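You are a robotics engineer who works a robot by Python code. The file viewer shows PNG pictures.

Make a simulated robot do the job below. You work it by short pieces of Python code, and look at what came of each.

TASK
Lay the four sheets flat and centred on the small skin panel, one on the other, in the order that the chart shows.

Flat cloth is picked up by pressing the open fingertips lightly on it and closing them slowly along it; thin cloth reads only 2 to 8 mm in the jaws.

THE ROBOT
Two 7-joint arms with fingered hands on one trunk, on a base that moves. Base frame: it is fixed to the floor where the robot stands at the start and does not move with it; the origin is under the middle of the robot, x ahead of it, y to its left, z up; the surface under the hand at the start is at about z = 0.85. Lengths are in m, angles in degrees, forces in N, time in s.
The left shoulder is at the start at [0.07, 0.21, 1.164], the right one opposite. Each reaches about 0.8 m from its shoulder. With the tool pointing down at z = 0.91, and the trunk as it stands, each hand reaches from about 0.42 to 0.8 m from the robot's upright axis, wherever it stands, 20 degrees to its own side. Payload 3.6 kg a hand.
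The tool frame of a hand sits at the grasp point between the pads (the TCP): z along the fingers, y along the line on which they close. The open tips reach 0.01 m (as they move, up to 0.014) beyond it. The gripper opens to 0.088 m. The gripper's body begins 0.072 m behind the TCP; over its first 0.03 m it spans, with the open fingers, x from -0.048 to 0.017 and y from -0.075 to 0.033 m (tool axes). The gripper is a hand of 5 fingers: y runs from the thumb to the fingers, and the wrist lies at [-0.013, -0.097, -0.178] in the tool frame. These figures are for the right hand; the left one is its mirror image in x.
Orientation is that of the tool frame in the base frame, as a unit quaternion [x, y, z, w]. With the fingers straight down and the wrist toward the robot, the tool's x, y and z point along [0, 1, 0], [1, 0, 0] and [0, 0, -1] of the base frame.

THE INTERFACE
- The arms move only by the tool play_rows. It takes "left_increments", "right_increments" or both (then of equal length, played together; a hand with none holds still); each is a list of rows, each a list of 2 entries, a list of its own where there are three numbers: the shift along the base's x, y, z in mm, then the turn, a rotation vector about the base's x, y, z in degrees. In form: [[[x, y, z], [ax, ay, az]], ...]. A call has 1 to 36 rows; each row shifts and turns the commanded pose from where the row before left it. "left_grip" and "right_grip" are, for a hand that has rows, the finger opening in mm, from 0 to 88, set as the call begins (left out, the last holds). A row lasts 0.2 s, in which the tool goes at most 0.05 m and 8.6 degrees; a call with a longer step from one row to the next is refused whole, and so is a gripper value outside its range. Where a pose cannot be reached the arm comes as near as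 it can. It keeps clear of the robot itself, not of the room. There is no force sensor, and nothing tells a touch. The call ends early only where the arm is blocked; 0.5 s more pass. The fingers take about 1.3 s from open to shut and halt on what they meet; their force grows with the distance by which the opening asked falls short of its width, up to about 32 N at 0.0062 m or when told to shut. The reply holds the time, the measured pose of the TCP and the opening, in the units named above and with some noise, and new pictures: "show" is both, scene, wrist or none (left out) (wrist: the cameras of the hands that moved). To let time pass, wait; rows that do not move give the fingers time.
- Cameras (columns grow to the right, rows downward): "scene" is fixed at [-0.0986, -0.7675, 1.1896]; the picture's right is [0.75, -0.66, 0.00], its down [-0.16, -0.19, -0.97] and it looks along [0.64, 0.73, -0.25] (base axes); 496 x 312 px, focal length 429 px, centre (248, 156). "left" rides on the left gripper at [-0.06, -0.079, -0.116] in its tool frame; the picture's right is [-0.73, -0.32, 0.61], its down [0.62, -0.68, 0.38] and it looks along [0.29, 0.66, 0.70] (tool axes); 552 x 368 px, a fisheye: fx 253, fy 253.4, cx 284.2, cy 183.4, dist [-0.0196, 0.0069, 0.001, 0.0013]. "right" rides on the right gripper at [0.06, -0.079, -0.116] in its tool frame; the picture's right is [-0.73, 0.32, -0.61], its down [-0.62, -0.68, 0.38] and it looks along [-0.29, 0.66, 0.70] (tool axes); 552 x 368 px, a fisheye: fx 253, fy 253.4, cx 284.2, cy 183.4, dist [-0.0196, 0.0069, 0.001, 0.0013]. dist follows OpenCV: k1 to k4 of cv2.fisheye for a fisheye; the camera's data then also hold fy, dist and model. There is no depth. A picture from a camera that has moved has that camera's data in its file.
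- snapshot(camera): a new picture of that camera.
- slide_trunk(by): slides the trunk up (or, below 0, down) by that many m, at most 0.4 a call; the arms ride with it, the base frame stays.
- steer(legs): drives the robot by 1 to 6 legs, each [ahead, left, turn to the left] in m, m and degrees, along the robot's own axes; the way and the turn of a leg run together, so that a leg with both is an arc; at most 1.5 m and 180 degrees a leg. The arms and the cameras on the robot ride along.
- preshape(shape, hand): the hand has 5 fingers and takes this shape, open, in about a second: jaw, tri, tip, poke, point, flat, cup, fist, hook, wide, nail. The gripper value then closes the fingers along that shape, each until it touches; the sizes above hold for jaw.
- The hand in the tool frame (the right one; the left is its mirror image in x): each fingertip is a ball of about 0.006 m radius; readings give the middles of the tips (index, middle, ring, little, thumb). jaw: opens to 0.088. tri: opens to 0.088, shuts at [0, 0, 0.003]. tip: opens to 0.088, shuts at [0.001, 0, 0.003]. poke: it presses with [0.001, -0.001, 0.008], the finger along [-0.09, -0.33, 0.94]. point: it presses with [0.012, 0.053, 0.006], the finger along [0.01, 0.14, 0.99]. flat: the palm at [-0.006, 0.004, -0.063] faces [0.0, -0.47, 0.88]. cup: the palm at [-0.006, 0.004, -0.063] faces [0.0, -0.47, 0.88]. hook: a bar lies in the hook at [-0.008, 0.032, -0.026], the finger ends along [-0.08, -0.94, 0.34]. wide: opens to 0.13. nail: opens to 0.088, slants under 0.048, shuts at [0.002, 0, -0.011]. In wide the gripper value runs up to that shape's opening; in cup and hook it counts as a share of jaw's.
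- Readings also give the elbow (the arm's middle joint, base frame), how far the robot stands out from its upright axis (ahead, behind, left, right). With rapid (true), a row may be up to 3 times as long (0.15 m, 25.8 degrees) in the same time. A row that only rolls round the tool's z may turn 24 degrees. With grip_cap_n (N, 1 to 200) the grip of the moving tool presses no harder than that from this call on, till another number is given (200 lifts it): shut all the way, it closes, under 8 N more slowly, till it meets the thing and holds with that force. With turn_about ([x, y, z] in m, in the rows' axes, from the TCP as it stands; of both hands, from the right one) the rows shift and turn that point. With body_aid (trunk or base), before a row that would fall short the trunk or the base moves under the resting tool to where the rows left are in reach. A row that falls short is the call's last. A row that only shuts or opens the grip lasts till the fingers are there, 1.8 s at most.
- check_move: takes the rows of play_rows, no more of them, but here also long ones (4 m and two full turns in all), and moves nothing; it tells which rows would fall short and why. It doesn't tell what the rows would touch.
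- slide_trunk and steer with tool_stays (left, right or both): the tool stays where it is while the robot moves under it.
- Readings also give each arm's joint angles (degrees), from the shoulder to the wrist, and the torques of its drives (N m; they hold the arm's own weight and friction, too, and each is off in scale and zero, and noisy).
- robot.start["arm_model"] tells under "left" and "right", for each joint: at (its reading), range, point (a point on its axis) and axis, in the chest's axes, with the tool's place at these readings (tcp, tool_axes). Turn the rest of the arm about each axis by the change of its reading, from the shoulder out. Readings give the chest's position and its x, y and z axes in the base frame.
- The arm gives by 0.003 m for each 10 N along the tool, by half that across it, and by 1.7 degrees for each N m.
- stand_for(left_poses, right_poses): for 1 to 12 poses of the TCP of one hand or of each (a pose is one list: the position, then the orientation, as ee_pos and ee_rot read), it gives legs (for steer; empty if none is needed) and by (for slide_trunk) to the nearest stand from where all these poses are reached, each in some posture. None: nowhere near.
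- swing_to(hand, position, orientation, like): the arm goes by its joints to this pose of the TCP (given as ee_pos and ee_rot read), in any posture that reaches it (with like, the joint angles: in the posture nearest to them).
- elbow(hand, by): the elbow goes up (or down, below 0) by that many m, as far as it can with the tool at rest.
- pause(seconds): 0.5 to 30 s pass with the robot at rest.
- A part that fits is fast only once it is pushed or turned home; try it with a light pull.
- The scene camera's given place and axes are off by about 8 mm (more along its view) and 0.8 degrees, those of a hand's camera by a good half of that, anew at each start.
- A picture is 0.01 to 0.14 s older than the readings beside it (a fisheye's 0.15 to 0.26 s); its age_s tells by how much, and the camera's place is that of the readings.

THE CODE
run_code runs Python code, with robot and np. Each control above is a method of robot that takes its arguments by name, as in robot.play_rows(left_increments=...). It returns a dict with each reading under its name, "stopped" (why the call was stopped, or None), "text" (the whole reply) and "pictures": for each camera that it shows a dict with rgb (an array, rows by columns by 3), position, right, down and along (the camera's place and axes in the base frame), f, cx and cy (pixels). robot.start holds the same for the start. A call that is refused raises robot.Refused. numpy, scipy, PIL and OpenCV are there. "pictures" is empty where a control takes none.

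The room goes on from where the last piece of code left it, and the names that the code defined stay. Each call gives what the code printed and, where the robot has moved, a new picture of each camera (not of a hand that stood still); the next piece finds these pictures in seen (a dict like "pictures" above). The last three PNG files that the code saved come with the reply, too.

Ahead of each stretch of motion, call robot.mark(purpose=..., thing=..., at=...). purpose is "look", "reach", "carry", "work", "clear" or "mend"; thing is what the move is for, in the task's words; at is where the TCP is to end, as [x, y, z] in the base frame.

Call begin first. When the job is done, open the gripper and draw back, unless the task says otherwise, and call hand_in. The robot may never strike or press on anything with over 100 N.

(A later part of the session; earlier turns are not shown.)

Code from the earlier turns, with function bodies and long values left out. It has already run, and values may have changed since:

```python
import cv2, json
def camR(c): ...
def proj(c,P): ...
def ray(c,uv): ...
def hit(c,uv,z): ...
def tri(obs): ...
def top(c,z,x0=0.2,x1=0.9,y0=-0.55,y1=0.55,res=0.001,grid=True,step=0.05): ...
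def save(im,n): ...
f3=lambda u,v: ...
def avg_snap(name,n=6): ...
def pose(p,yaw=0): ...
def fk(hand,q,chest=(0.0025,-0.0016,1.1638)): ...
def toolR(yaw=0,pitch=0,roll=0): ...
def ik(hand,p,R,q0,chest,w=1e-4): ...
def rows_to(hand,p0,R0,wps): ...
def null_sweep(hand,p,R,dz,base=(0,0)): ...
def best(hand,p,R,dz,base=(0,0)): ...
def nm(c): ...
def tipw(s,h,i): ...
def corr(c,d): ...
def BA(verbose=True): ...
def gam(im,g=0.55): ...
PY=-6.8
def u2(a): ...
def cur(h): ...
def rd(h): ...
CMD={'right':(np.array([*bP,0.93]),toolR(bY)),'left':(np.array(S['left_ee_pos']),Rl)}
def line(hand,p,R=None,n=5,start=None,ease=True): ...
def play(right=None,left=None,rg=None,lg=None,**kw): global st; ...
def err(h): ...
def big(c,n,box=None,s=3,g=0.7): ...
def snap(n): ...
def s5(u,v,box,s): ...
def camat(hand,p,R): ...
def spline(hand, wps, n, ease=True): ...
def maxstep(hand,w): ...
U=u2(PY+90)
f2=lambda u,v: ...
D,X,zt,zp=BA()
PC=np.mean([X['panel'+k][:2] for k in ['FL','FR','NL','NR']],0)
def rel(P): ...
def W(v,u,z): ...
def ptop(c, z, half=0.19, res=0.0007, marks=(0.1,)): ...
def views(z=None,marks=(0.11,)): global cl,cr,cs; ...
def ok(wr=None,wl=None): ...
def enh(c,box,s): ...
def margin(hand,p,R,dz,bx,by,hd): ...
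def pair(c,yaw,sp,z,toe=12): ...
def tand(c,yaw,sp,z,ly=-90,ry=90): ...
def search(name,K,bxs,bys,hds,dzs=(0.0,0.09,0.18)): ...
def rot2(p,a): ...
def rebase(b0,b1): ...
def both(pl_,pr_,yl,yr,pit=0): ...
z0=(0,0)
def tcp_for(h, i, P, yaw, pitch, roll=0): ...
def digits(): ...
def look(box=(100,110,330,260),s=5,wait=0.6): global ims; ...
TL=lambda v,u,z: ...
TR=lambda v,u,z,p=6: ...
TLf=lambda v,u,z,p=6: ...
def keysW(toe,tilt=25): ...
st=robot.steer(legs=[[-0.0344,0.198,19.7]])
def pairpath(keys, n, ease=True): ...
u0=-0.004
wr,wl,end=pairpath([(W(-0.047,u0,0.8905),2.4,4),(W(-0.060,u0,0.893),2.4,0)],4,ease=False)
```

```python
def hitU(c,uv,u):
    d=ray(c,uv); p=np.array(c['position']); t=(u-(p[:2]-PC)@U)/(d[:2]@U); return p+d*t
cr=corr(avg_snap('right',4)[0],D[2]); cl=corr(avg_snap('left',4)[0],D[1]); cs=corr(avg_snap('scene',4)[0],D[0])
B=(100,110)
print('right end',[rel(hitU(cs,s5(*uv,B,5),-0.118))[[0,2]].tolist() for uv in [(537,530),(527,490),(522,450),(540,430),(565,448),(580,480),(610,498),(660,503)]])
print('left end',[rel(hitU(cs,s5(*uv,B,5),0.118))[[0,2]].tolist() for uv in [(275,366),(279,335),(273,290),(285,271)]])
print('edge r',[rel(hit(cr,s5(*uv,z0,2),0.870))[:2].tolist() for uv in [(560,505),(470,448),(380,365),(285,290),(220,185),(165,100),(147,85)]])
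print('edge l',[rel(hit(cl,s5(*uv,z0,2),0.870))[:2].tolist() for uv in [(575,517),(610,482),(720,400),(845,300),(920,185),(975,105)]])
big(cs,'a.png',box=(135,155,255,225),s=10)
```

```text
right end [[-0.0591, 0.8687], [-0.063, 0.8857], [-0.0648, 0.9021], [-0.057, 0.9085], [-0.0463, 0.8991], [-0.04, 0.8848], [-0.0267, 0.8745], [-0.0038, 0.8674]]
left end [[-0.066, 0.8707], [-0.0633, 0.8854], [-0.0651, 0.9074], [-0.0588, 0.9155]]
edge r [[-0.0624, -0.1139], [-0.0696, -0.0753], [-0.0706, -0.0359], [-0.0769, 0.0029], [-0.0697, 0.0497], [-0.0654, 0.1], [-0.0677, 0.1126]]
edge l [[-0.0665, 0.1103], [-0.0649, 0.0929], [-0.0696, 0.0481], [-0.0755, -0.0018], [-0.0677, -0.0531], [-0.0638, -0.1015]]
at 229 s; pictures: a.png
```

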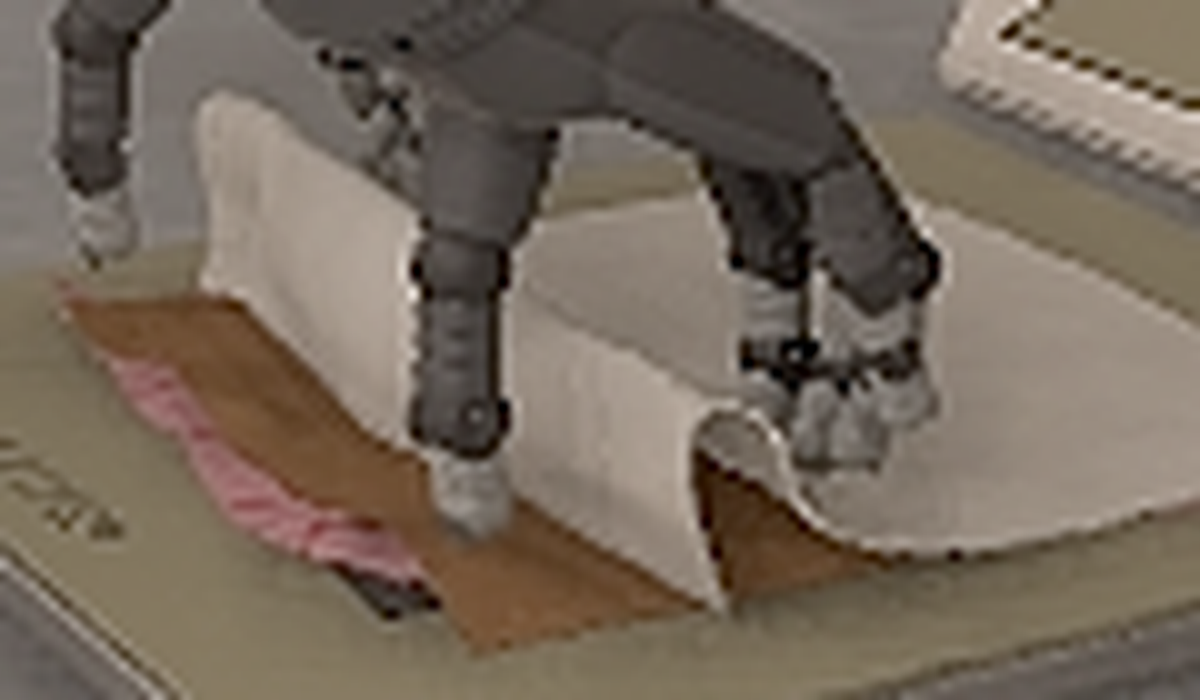

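```python
eR=np.array([0.0005,0.002,-0.0005]); eL=np.array([-0.001,0.004,0.0004])
TRt=lambda v,z,u=-0.094,p=-4:(tcp_for('right',4,W(v,u,z),-0.8,p)-eR,-0.8,p)
TLt=lambda v,z,u=0.093,p=-4:(tcp_for('left',4,W(v,u,z),-12.8,p)-eL,-12.8,p)
robot.mark(purpose='work',thing='white breather felt',at=[float(x) for x in TRt(-0.10,0.872)[0]])
wr=spline('right',[TRt(-0.074,0.891),TRt(-0.056,0.891),TRt(-0.046,0.882)],8)
wl=spline('left',[TLt(-0.075,0.894),TLt(-0.057,0.894),TLt(-0.047,0.884)],8)
print(maxstep('right',wr),maxstep('left',wl))
if ok(wr,wl): play(right=wr,left=wl)
digits(); look()
```

```text
(np.float64(10.4), np.float64(1.3)) (np.float64(10.4), np.float64(1.4))
every row is in reach
right [[0.0224, -0.0789, 0.8865], [0.0247, -0.094, 0.8869], [-0.047, -0.0915, 0.8833]] err [-0.2  4.8  0.7] tau [6.19, 4.16, 3.53, 1.83]
left [[0.023, 0.0826, 0.889], [0.0234, 0.0961, 0.889], [-0.0482, 0.0941, 0.8843]] err [-2.   5.6  0.7] tau [13.64, -4.81, 2.84, 3.2]
at 231 s; pictures: scene, right, left, a.png, b.png, c.png
```

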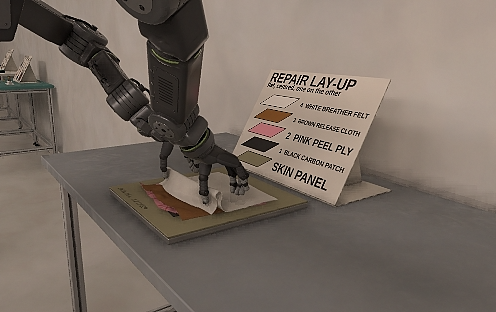

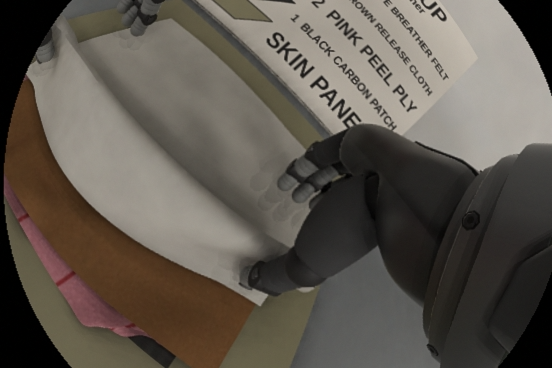

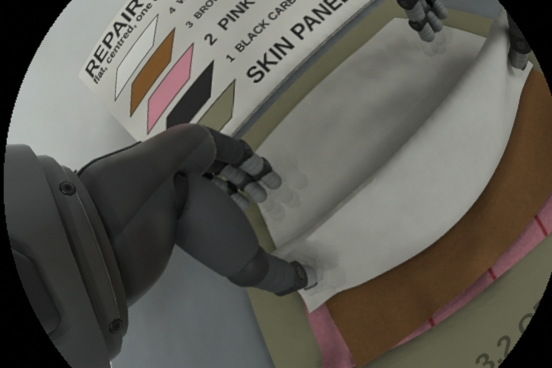

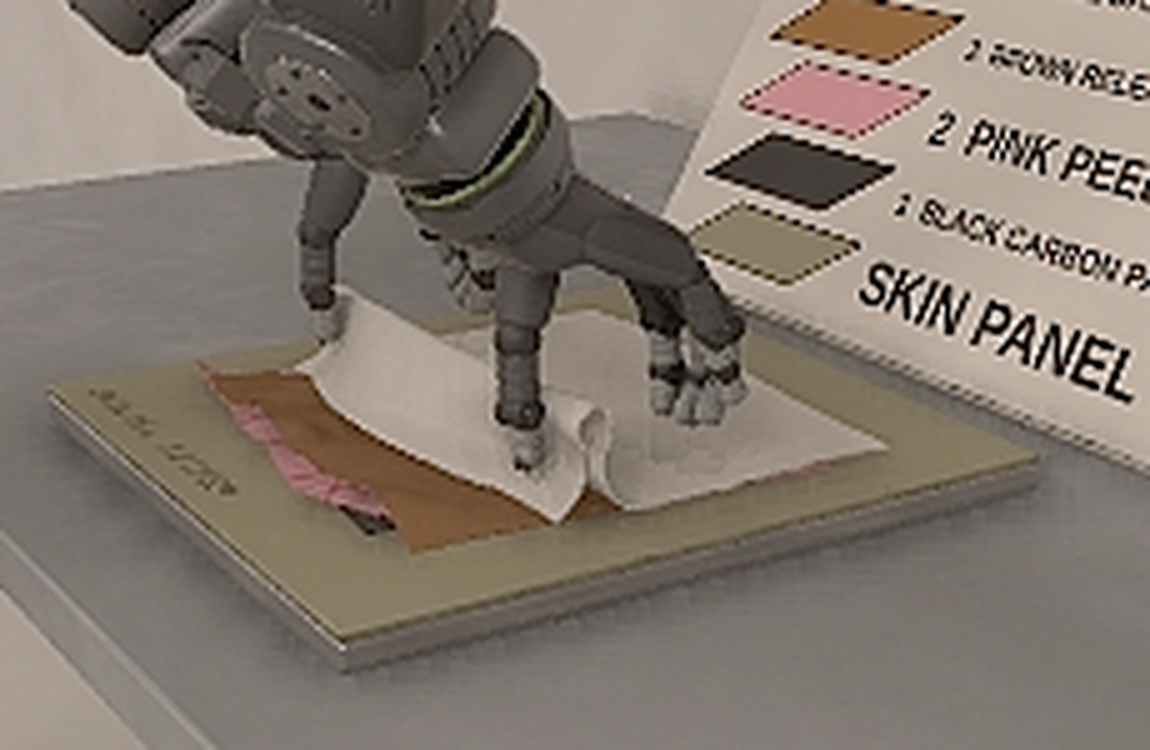

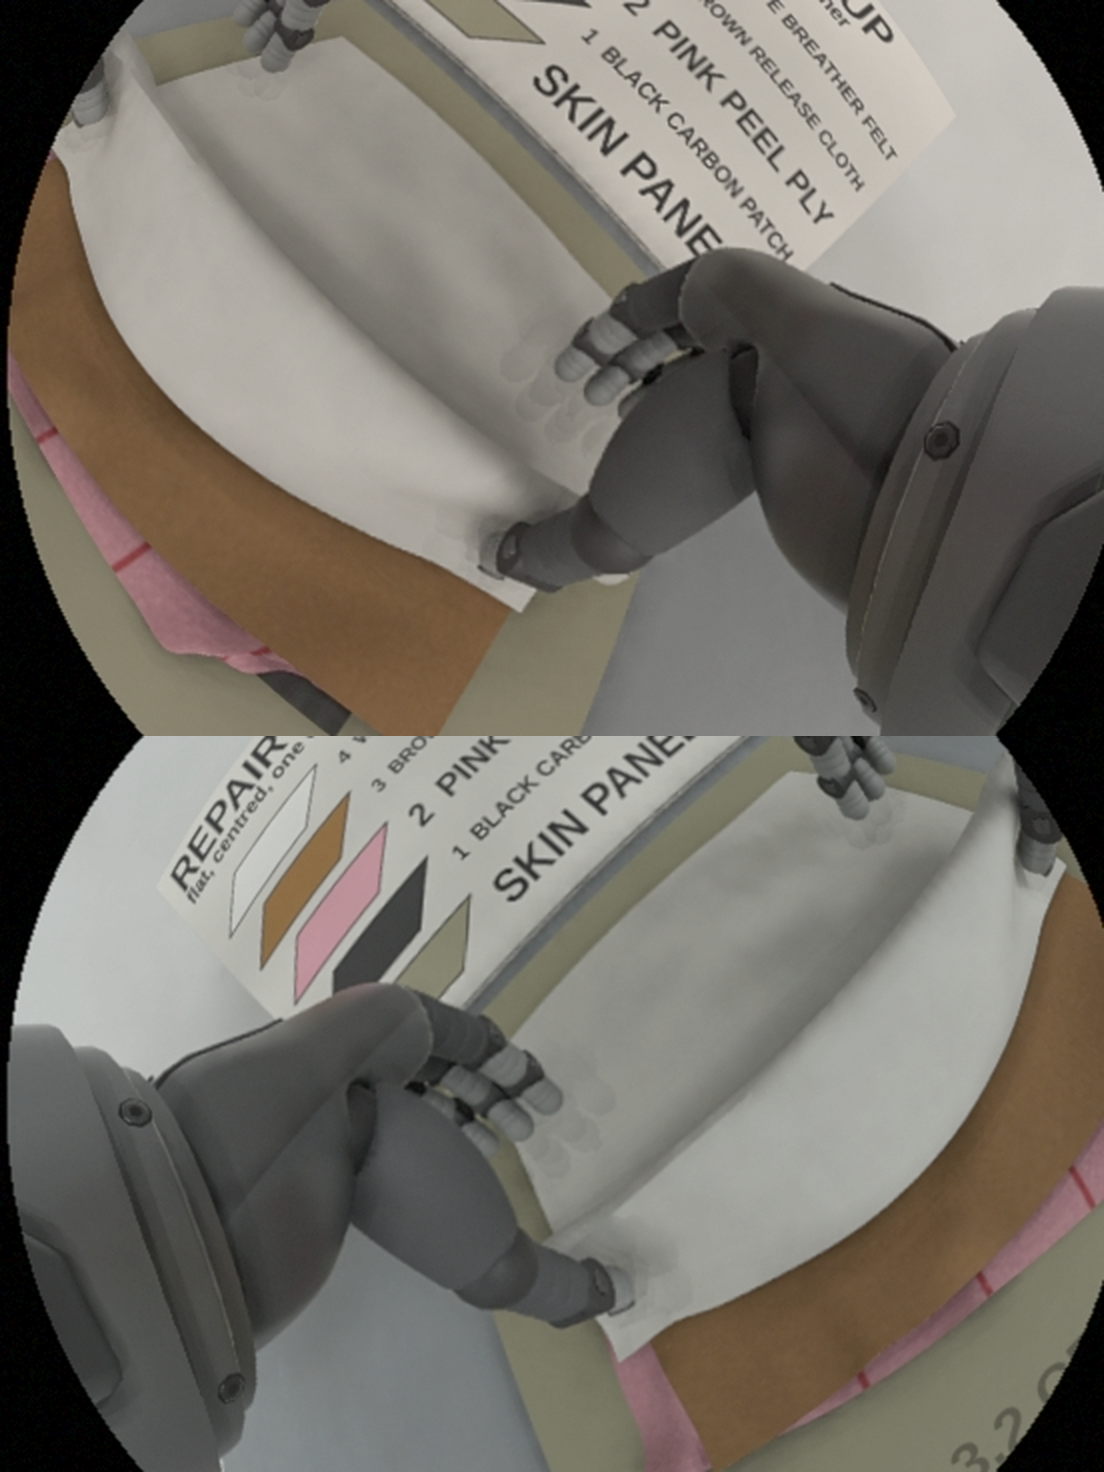

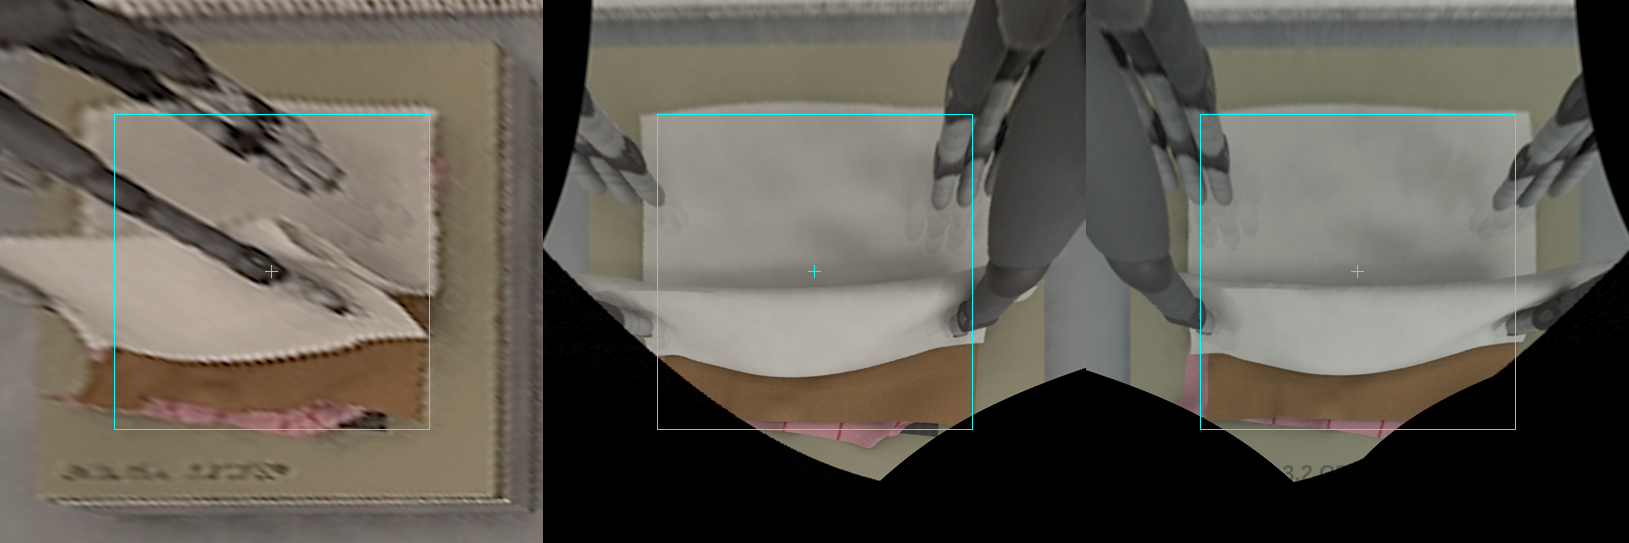

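```python
eR=np.array([0.0,0.004,0.0003]); eL=np.array([-0.0015,0.005,0.0005])
wr=spline('right',[TRt(-0.041,0.877,-0.092),TRt(-0.040,0.8712,-0.092)],4)
wl=spline('left',[TLt(-0.043,0.878),TLt(-0.042,0.8722)],4)
play(right=wr,left=wl); digits()
c1=corr(snap('scene'),D[0]); im1=big(c1,None,box=(135,155,255,225),s=8)
wr=spline('right',[TRt(-0.062,0.8705,-0.092)],5)
wl=spline('left',[TLt(-0.064,0.8715)],5)
play(right=wr,left=wl); digits(); look()
save(np.vstack([im1,big(cs,None,box=(135,155,255,225),s=8)]),'a.png')
```

```text
right [[0.0284, -0.0798, 0.8752], [0.0307, -0.0949, 0.8756], [-0.041, -0.0924, 0.872]] err [-1.   3.9  1. ] tau [6.5, 5.14, 3.42, 1.88]
left [[0.0272, 0.0808, 0.879], [0.0276, 0.0943, 0.879], [-0.044, 0.0923, 0.8743]] err [-3.5  4.9  2.6] tau [13.66, -5.17, 2.8, 3.45]
right [[0.0069, -0.0795, 0.8721], [0.0093, -0.0946, 0.8725], [-0.0618, -0.0932, 0.8696]] err [-0.5  4.1 -1.3] tau [6.92, 5.39, 3.34, 2.33]
left [[0.0055, 0.0818, 0.8773], [0.0059, 0.0953, 0.8773], [-0.0656, 0.0934, 0.8724]] err [-3.   5.9  1.5] tau [13.49, -4.16, 2.91, 3.94]
at 234 s; pictures: scene, right, left, b.png, c.png, a.png
```

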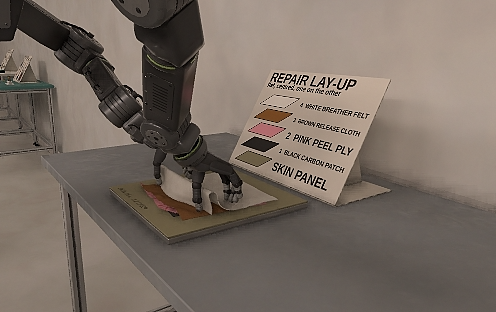

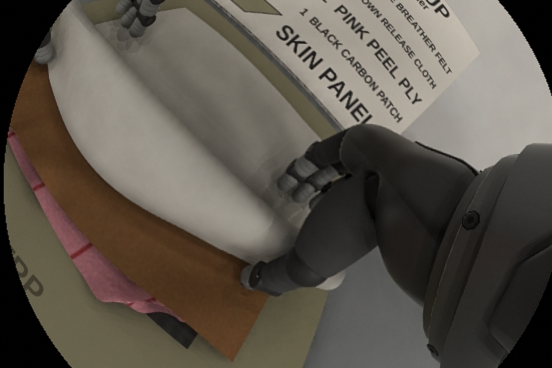

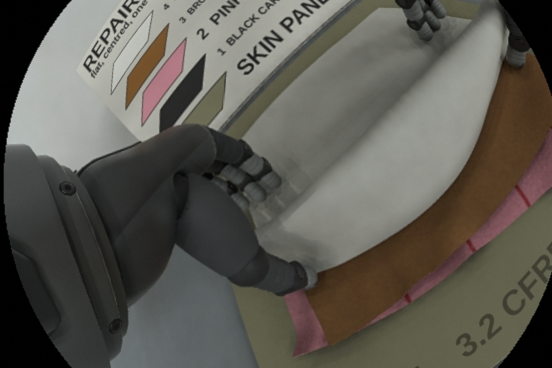

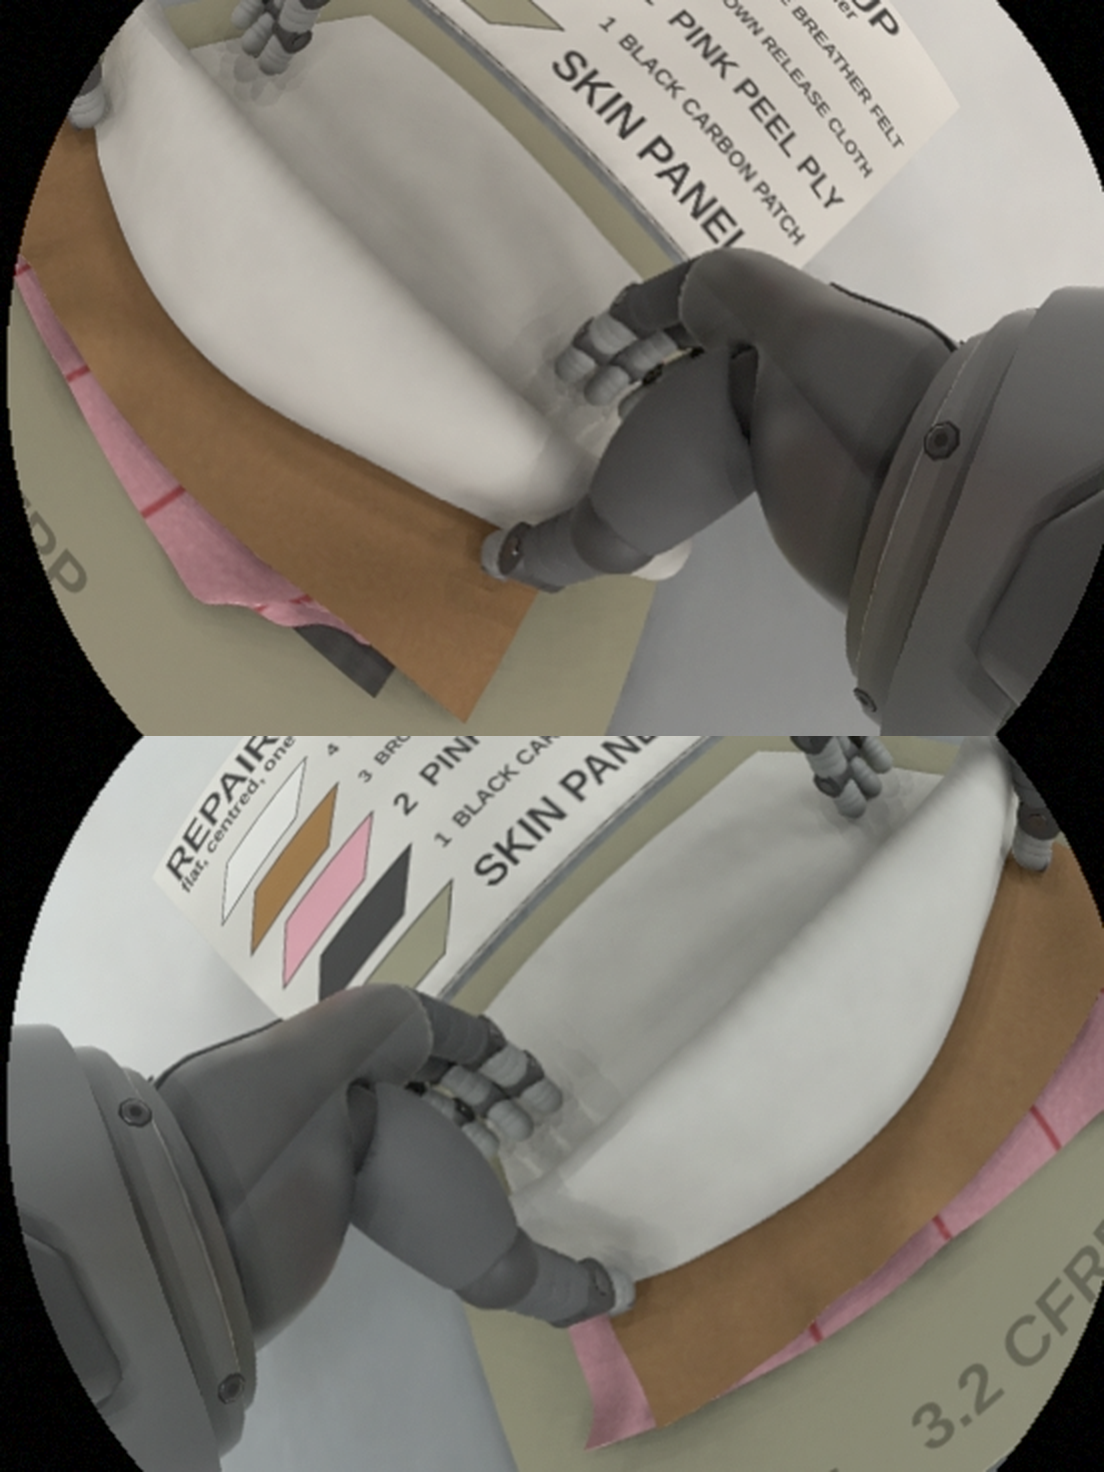

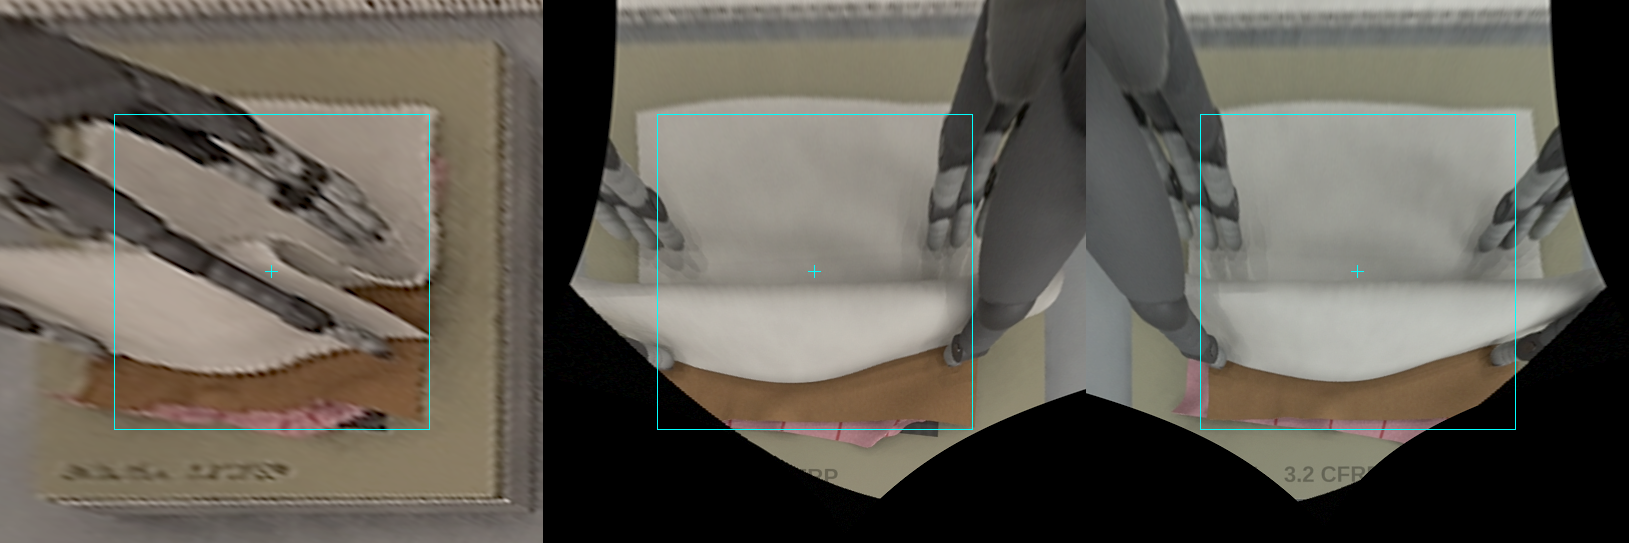

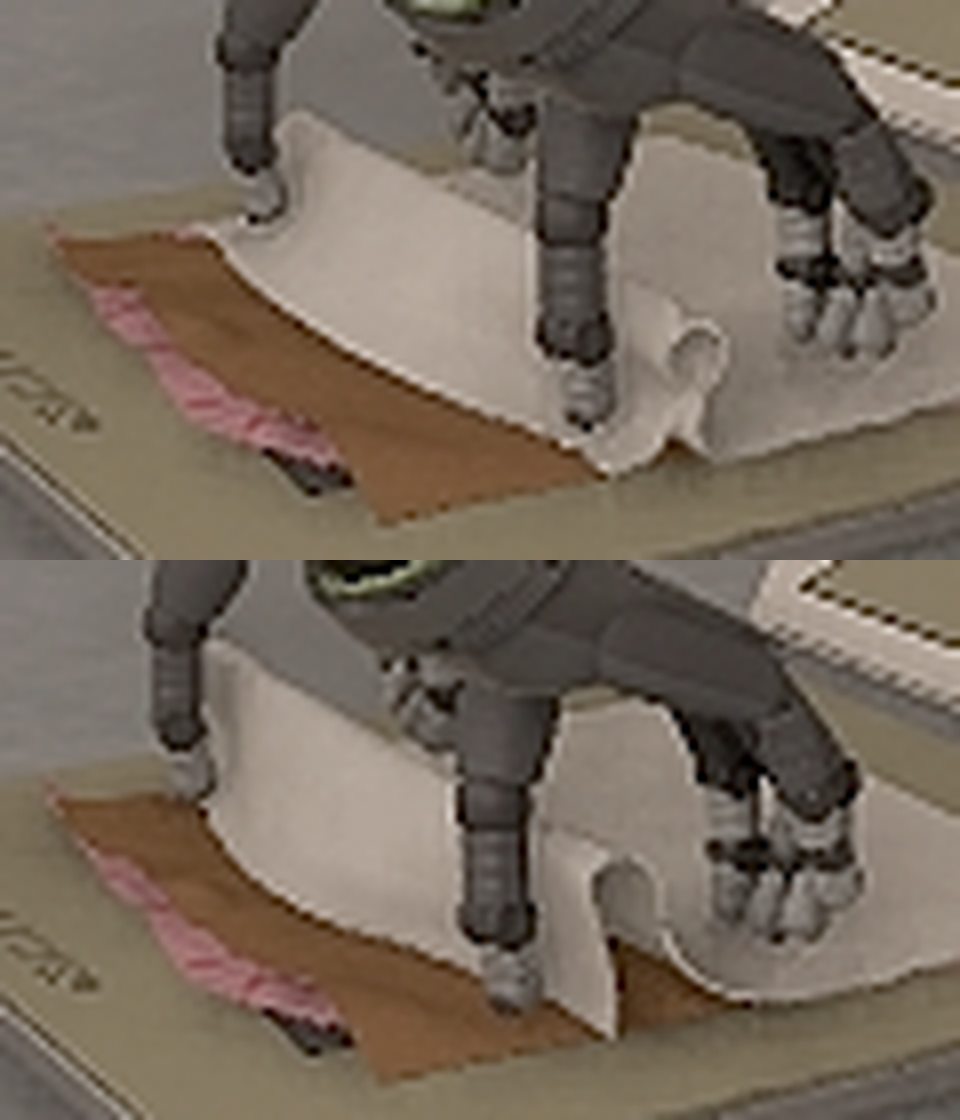

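```python
B=(135,155)
print('right end',[rel(hitU(cs,s5(uv[0],uv[1]-560,B,8),-0.118))[[0,2]].tolist() for uv in [(612,1037),(605,950),(594,885),(618,860),(655,880),(664,935),(700,985),(750,1003)]])
TH={'right':np.array([0,-0.05,0.001]),'left':np.array([0,-0.05,0.001])}
def TT(h,v,u,z,pitch=-22,roll=50,toe=10):
    # z: centre of the thumb tip; hand fully open
    s=1 if h=='right' else -1
    R=toolR(PY+s*toe,pitch,s*roll)
    return (np.array(W(v,u,z))-R@TH[h]-(eR if h=='right' else eL),PY+s*toe,pitch,s*roll)
def lowpts(h,p,R):
    s=1 if h=='right' else -1
    pts={'ring':[-0.023,0.05,0],'little':[-0.036,0.048,-0.016],'index':[0.005,0.049,0.002],'side':[-0.048,0.055,-0.03],'body1':[-0.048,-0.075,-0.072],'body2':[-0.048,0.033,-0.072],'wrist':[-0.013,-0.097,-0.178]}
    return {k:rel(p+R@(np.array(v)*[s,1,1])).round(3).tolist() for k,v in pts.items()}
for h,s in(('right',-1),('left',1)):
    for v,u,z in [(-0.035,0.14,0.89),(-0.035,0.098,0.881),(-0.11,0.098,0.89)]:
        k=TT(h,v,s*u,z); R=toolR(*k[1:]); print(h,v,u,margin(h,k[0],R,0.18,0,0.199,-0.8)); 
    k=TT(h,-0.035,s*0.098,0.881); print(lowpts(h,k[0],toolR(*k[1:])))
print(st['right_joint angles'],st['left_joint angles'])
```

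```text
right end [[-0.0502, 0.8695], [-0.0517, 0.8919], [-0.0544, 0.9088], [-0.0478, 0.9137], [-0.0378, 0.9067], [-0.0355, 0.8923], [-0.0256, 0.8774], [-0.0114, 0.8696]]
right -0.035 0.14 (np.float64(23.436259629659645), array([  43.39059858,   65.23720186, -108.05576036,   65.61854709,
       -135.01453016,  -57.56374037, -110.4177382 ]))
right -0.035 0.098 (np.float64(28.99893491759275), array([  42.41146513,   63.51841116, -106.31990239,   71.05127633,
       -131.94543092,  -52.00106508, -116.11054763]))
right -0.11 0.098 (np.float64(29.07018417980288), array([  22.8398383 ,   72.73672512,  -88.97231745,   85.22892722,
       -134.92981582,  -49.6874696 , -124.13506348]))
{'ring': [0.066, -0.1, 0.902], 'little': [0.067, -0.121, 0.902], 'index': [0.054, -0.082, 0.921], 'side': [0.077, -0.138, 0.904], 'body1': [-0.046, -0.192, 0.881], 'body2': [0.053, -0.175, 0.921], 'wrist': [-0.091, -0.26, 0.96]}
left -0.035 0.14 (np.float64(41.29154910240834), array([ 18.61850393,  18.2915491 , -58.44740531,  79.71509527,
       111.177274  ,  -5.29759139, -39.05855491]))
left -0.035 0.098 (np.float64(33.408122988711625), array([ 17.25237843,  10.40812299, -56.43804718,  73.84898633,
       103.64664459,  -5.6558872 , -37.11472484]))
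left -0.11 0.098 (np.float64(42.17092555861802), array([ 11.99054746,  19.17092556, -64.8393334 ,  89.99003499,
       -41.62388827,  -6.17723345, 109.55021194]))
{'ring': [0.067, 0.091, 0.902], 'little': [0.069, 0.112, 0.902], 'index': [0.056, 0.074, 0.92], 'side': [0.079, 0.129, 0.904], 'body1': [-0.044, 0.183, 0.88], 'body2': [0.054, 0.166, 0.921], 'wrist': [-0.089, 0.251, 0.96]}
[55.6, 70.0, -113.5, 114.4, -10.7, -44.6, 105.4] [56.3, -0.5, -111.0, 86.3, 12.3, -74.1, 101.2]
at 234 s; pictures: none, as the robot has not moved
```

```python
robot.mark(purpose='mend',thing='white breather felt',at=[float(x) for x in TT('right',-0.11,-0.1,0.89)[0]])
up={h:[(CMD[h][0]+[0,0,dz],CMD[h][1]) for dz in (0.005,0.013)] for h in CMD}
keep=dict(CMD)
for h in CMD: CMD[h]=up[h][-1]
wr=spline('right',[TT('right',-0.078,-0.125,0.902,-11,17,7),TT('right',-0.062,-0.148,0.897,-19,40,9),TT('right',-0.039,-0.142,0.886)],10)
wl=spline('left',[TT('left',-0.08,0.125,0.904,-11,17,7),TT('left',-0.068,0.150,0.90,-19,40,9),TT('left',-0.049,0.144,0.889)],10)
print(maxstep('right',wr),maxstep('left',wl))
CMD.update(keep)
ext=lambda h,s,v:[(lambda k:(k[0],toolR(*k[1:])))(TT(h,vv,s*0.098,zz)) for vv,zz in ((v,0.881),(-0.08,0.886),(-0.125,0.89))]
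ok(up['right']+wr+ext('right',-1,-0.039),up['left']+wl+ext('left',1,-0.049))
for h,w in(('right',wr),('left',wl)):
    print(h,[min(v[2] for v in lowpts(h,*k).values()) for k in w])
```

```text
(np.float64(10.8), np.float64(7.7)) (np.float64(10.8), np.float64(7.7))
every row is in reach
right [0.901, 0.907, 0.913, 0.915, 0.916, 0.916, 0.915, 0.904, 0.893, 0.886]
left [0.902, 0.908, 0.914, 0.917, 0.918, 0.918, 0.919, 0.908, 0.896, 0.888]
at 234 s; pictures: scene
```

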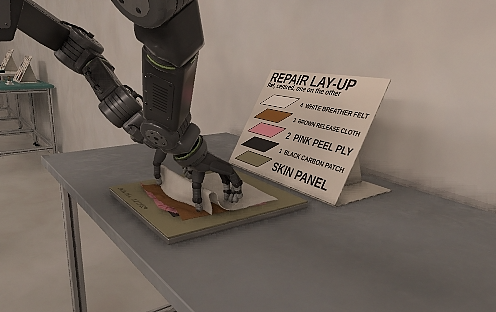

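```python
play(right=up['right'],left=up['left'])
play(right=wr,left=wl,rg=88,lg=88)
digits(); print(st['right_joint angles'],st['left_joint angles'],st['right_fingertips'][4],st['left_fingertips'][4],st['right_elbow'],st['left_elbow'])
look(box=(90,100,330,260))
```

```text
right [[0.048, -0.123, 0.9191], [0.0553, -0.131, 0.9091], [-0.0384, -0.1437, 0.8801]] err [0.2 2.1 0.5] tau [4.18, 10.23, 3.46, 2.88]
left [[0.0392, 0.1263, 0.9227], [0.0465, 0.1326, 0.9126], [-0.0498, 0.145, 0.8845]] err [-1.5  6.6  1.2] tau [9.2, -0.84, 1.87, 6.62]
[-9.2, 45.0, -5.4, 67.1, -37.1, 54.6, 111.9] [19.1, 23.4, -63.2, 84.9, -18.5, 1.1, 94.4] [0.0002, -0.0499, 0.0013] [-0.0006, -0.0502, 0.0006] [0.059, -0.2317, 1.1212] [0.1795, 0.5015, 1.0718]
at 239 s; pictures: scene, right, left, a.png, b.png, c.png
```

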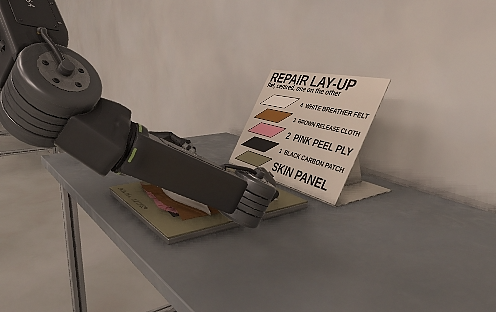

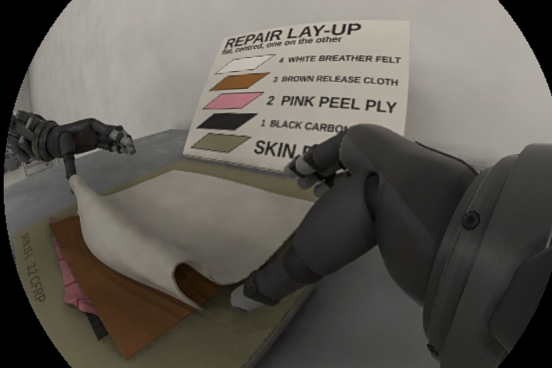

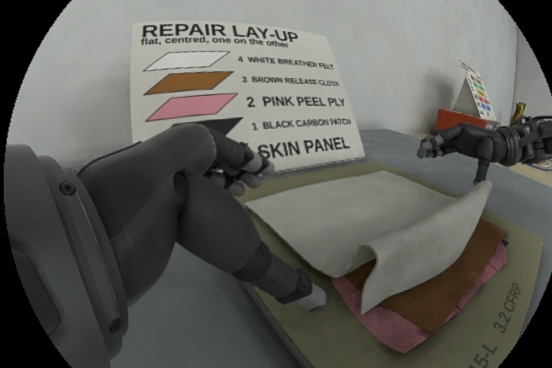

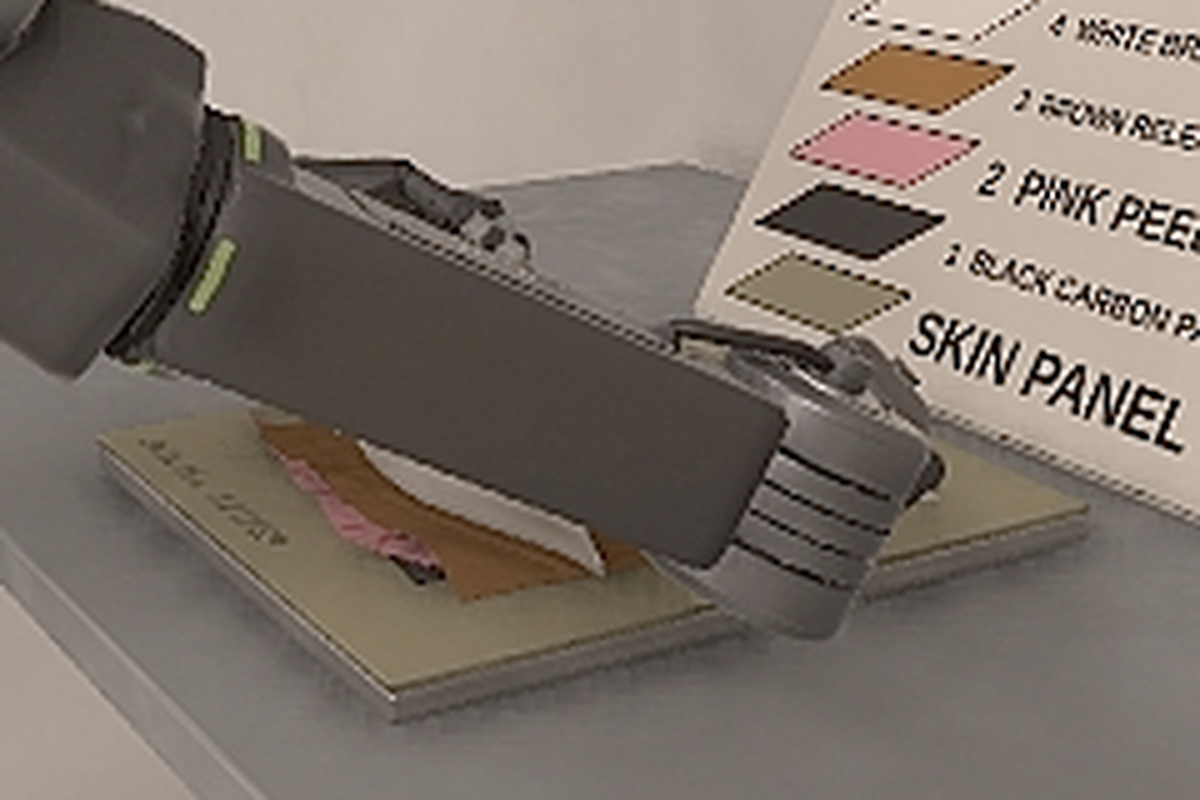

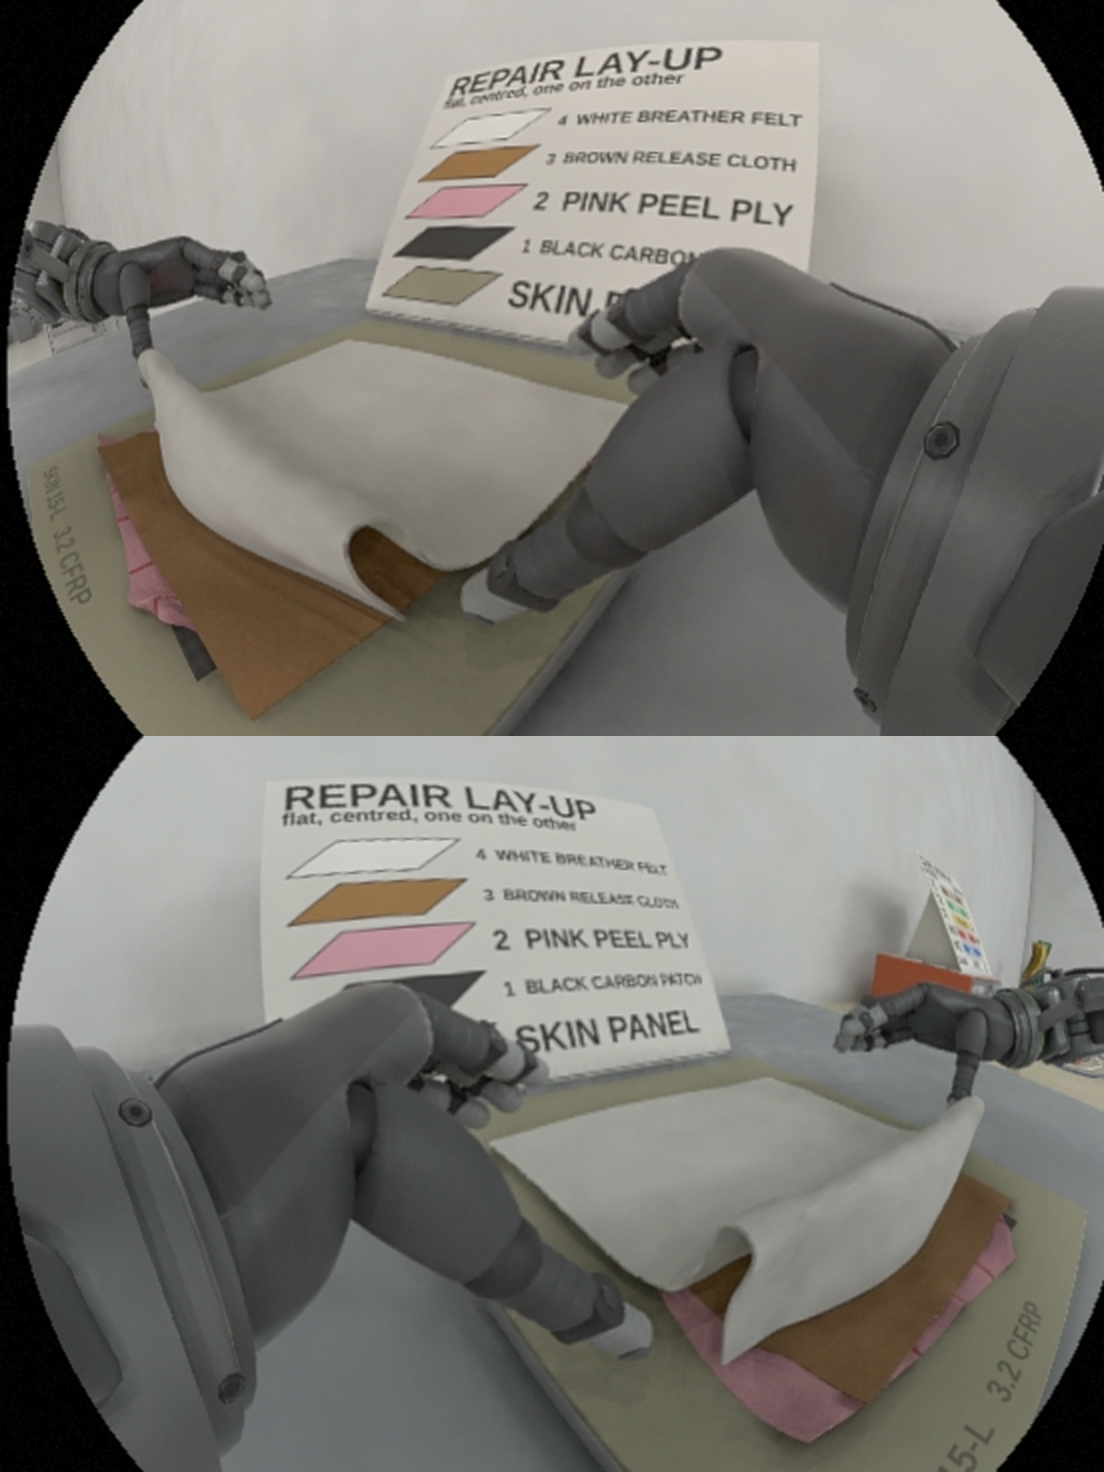

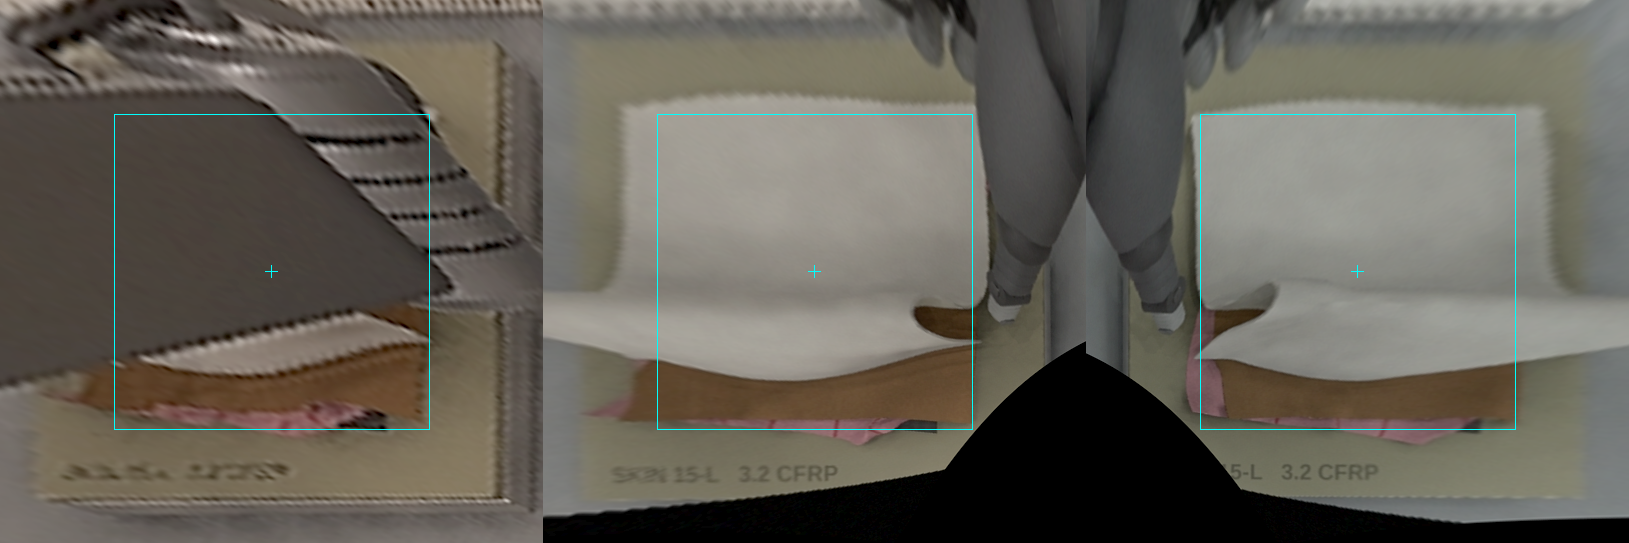

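```python
cr=corr(avg_snap('right',4)[0],D[2]); cl=corr(avg_snap('left',4)[0],D[1])
print('right mouth',[rel(hitU(cr,s5(*uv,z0,2),-0.118))[[0,2]].tolist() for uv in [(405,620),(365,587),(346,548),(365,524),(395,530),(415,555),(445,570),(485,560)]])
print('left mouth',[rel(hitU(cl,s5(*uv,z0,2),0.118))[[0,2]].tolist() for uv in [(724,628),(728,580),(748,540),(750,505),(728,491),(715,510),(697,540),(665,555),(630,535)]])
print('left corner',tri([(cl,s5(724,628,z0,2)),(corr(c1,np.zeros(6)),(155,185))])[0])
outs=[]
for c,h,s,box in((cr,'right',-1,(150,230,300,340)),(cl,'left',1,(270,220,420,330))):
    im=enh(c,box,7).copy()
    for v in (-0.05,-0.045,-0.04,-0.035,-0.03):
        uv=proj(c,np.array(W(v,s*0.118,0.885))); q=((uv-box[:2]+0.5)*7).astype(int); cv2.circle(im,tuple(map(int,q)),4,(255,0,0) if v!=-0.04 else (0,255,0),-1)
    uv=proj(c,tipw(st,h,4)); q=((uv-box[:2]+0.5)*7).astype(int); cv2.circle(im,tuple(map(int,q)),4,(0,0,255),-1)
    outs.append(im)
save(np.vstack(outs),'a.png')
```

```text
right mouth [[-0.0496, 0.8672], [-0.0582, 0.8891], [-0.0594, 0.9042], [-0.0519, 0.9071], [-0.0434, 0.8994], [-0.0391, 0.8869], [-0.0294, 0.873], [-0.0109, 0.8628]]
left mouth [[-0.0629, 0.8706], [-0.0586, 0.8879], [-0.0607, 0.9044], [-0.0582, 0.9141], [-0.0505, 0.9138], [-0.0479, 0.9059], [-0.0443, 0.8926], [-0.0334, 0.878], [-0.0157, 0.8734]]
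left corner [0.37405505 0.09563243 0.86682111]
at 239 s; pictures: a.png
```

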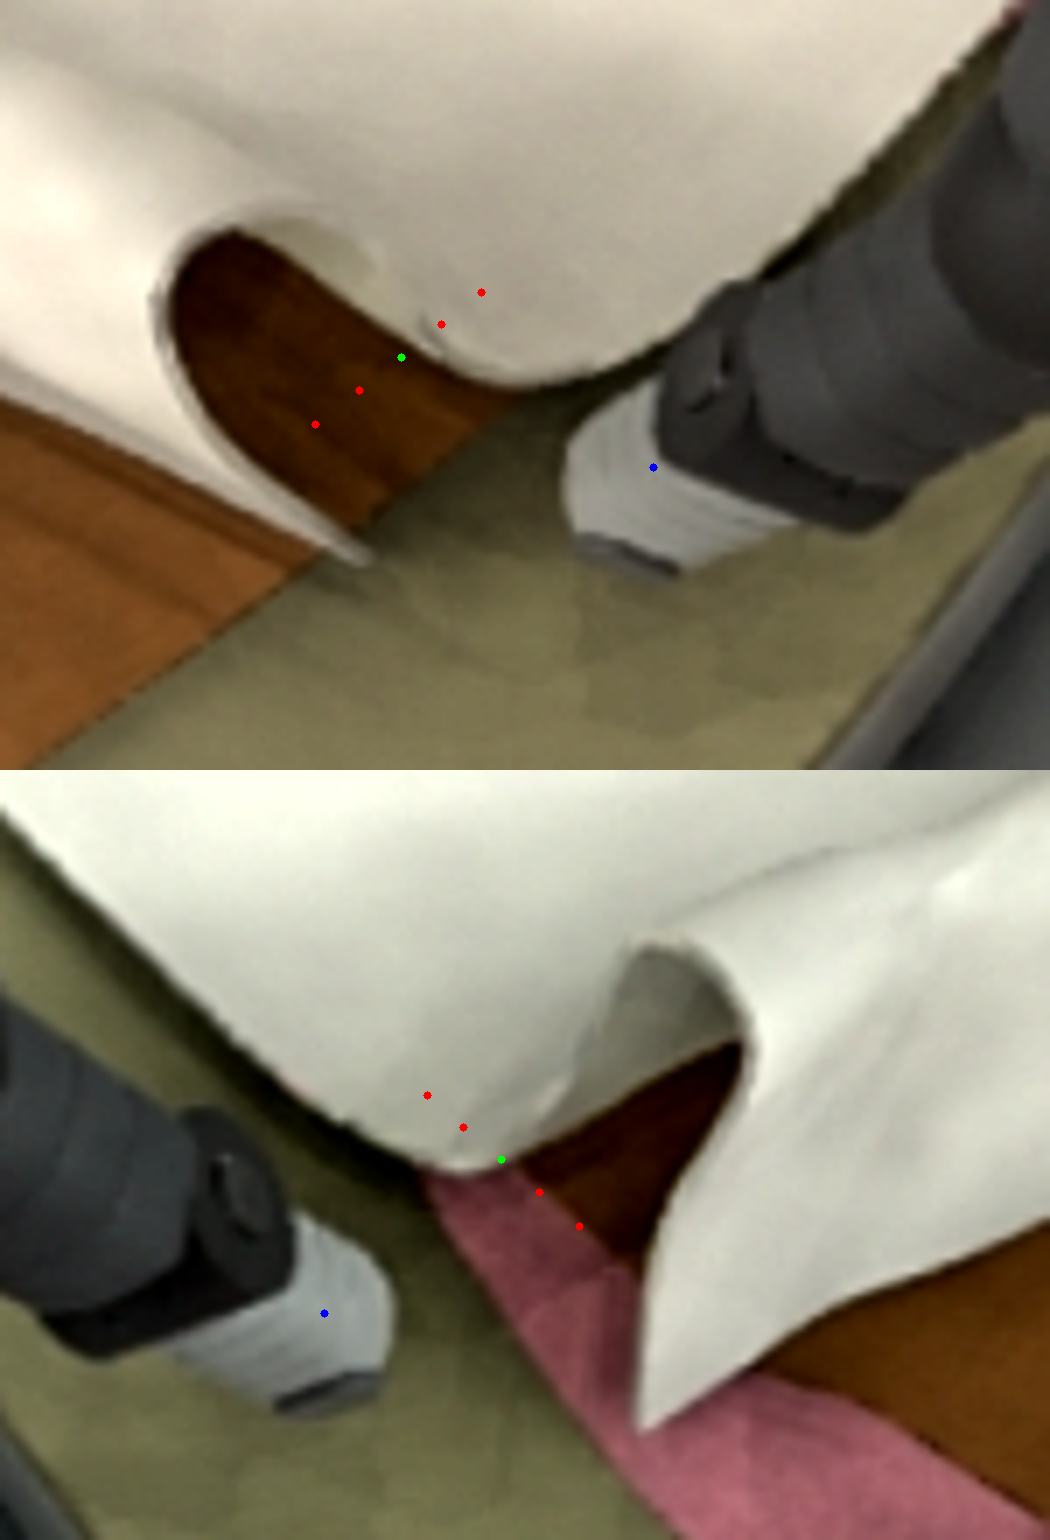

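```python
eR=np.array([0.0,0.0025,0.0004]); eL=np.array([-0.0015,0.006,0.001])
wr=spline('right',[TT('right',-0.044,-0.131,0.8835),TT('right',-0.044,-0.114,0.881),TT('right',-0.047,-0.099,0.8805)],7)
wl=spline('left',[TT('left',-0.049,0.130,0.8865),TT('left',-0.049,0.112,0.884),TT('left',-0.052,0.097,0.8835)],7)
if ok(wr,wl): play(right=wr,left=wl)
digits(); look(box=(90,100,330,260))
```

```text
every row is in reach
right [[0.0398, -0.079, 0.9142], [0.0471, -0.0871, 0.9042], [-0.0467, -0.0996, 0.8753]] err [0.1 1.7 1.2] tau [3.61, 8.37, 3.45, 3.3]
left [[0.0346, 0.0766, 0.916], [0.042, 0.0829, 0.906], [-0.0543, 0.0953, 0.8778]] err [-3.3  5.1  0.5] tau [10.1, -2.54, 0.92, 7.31]
at 241 s; pictures: scene, right, left, a.png, b.png, c.png
```

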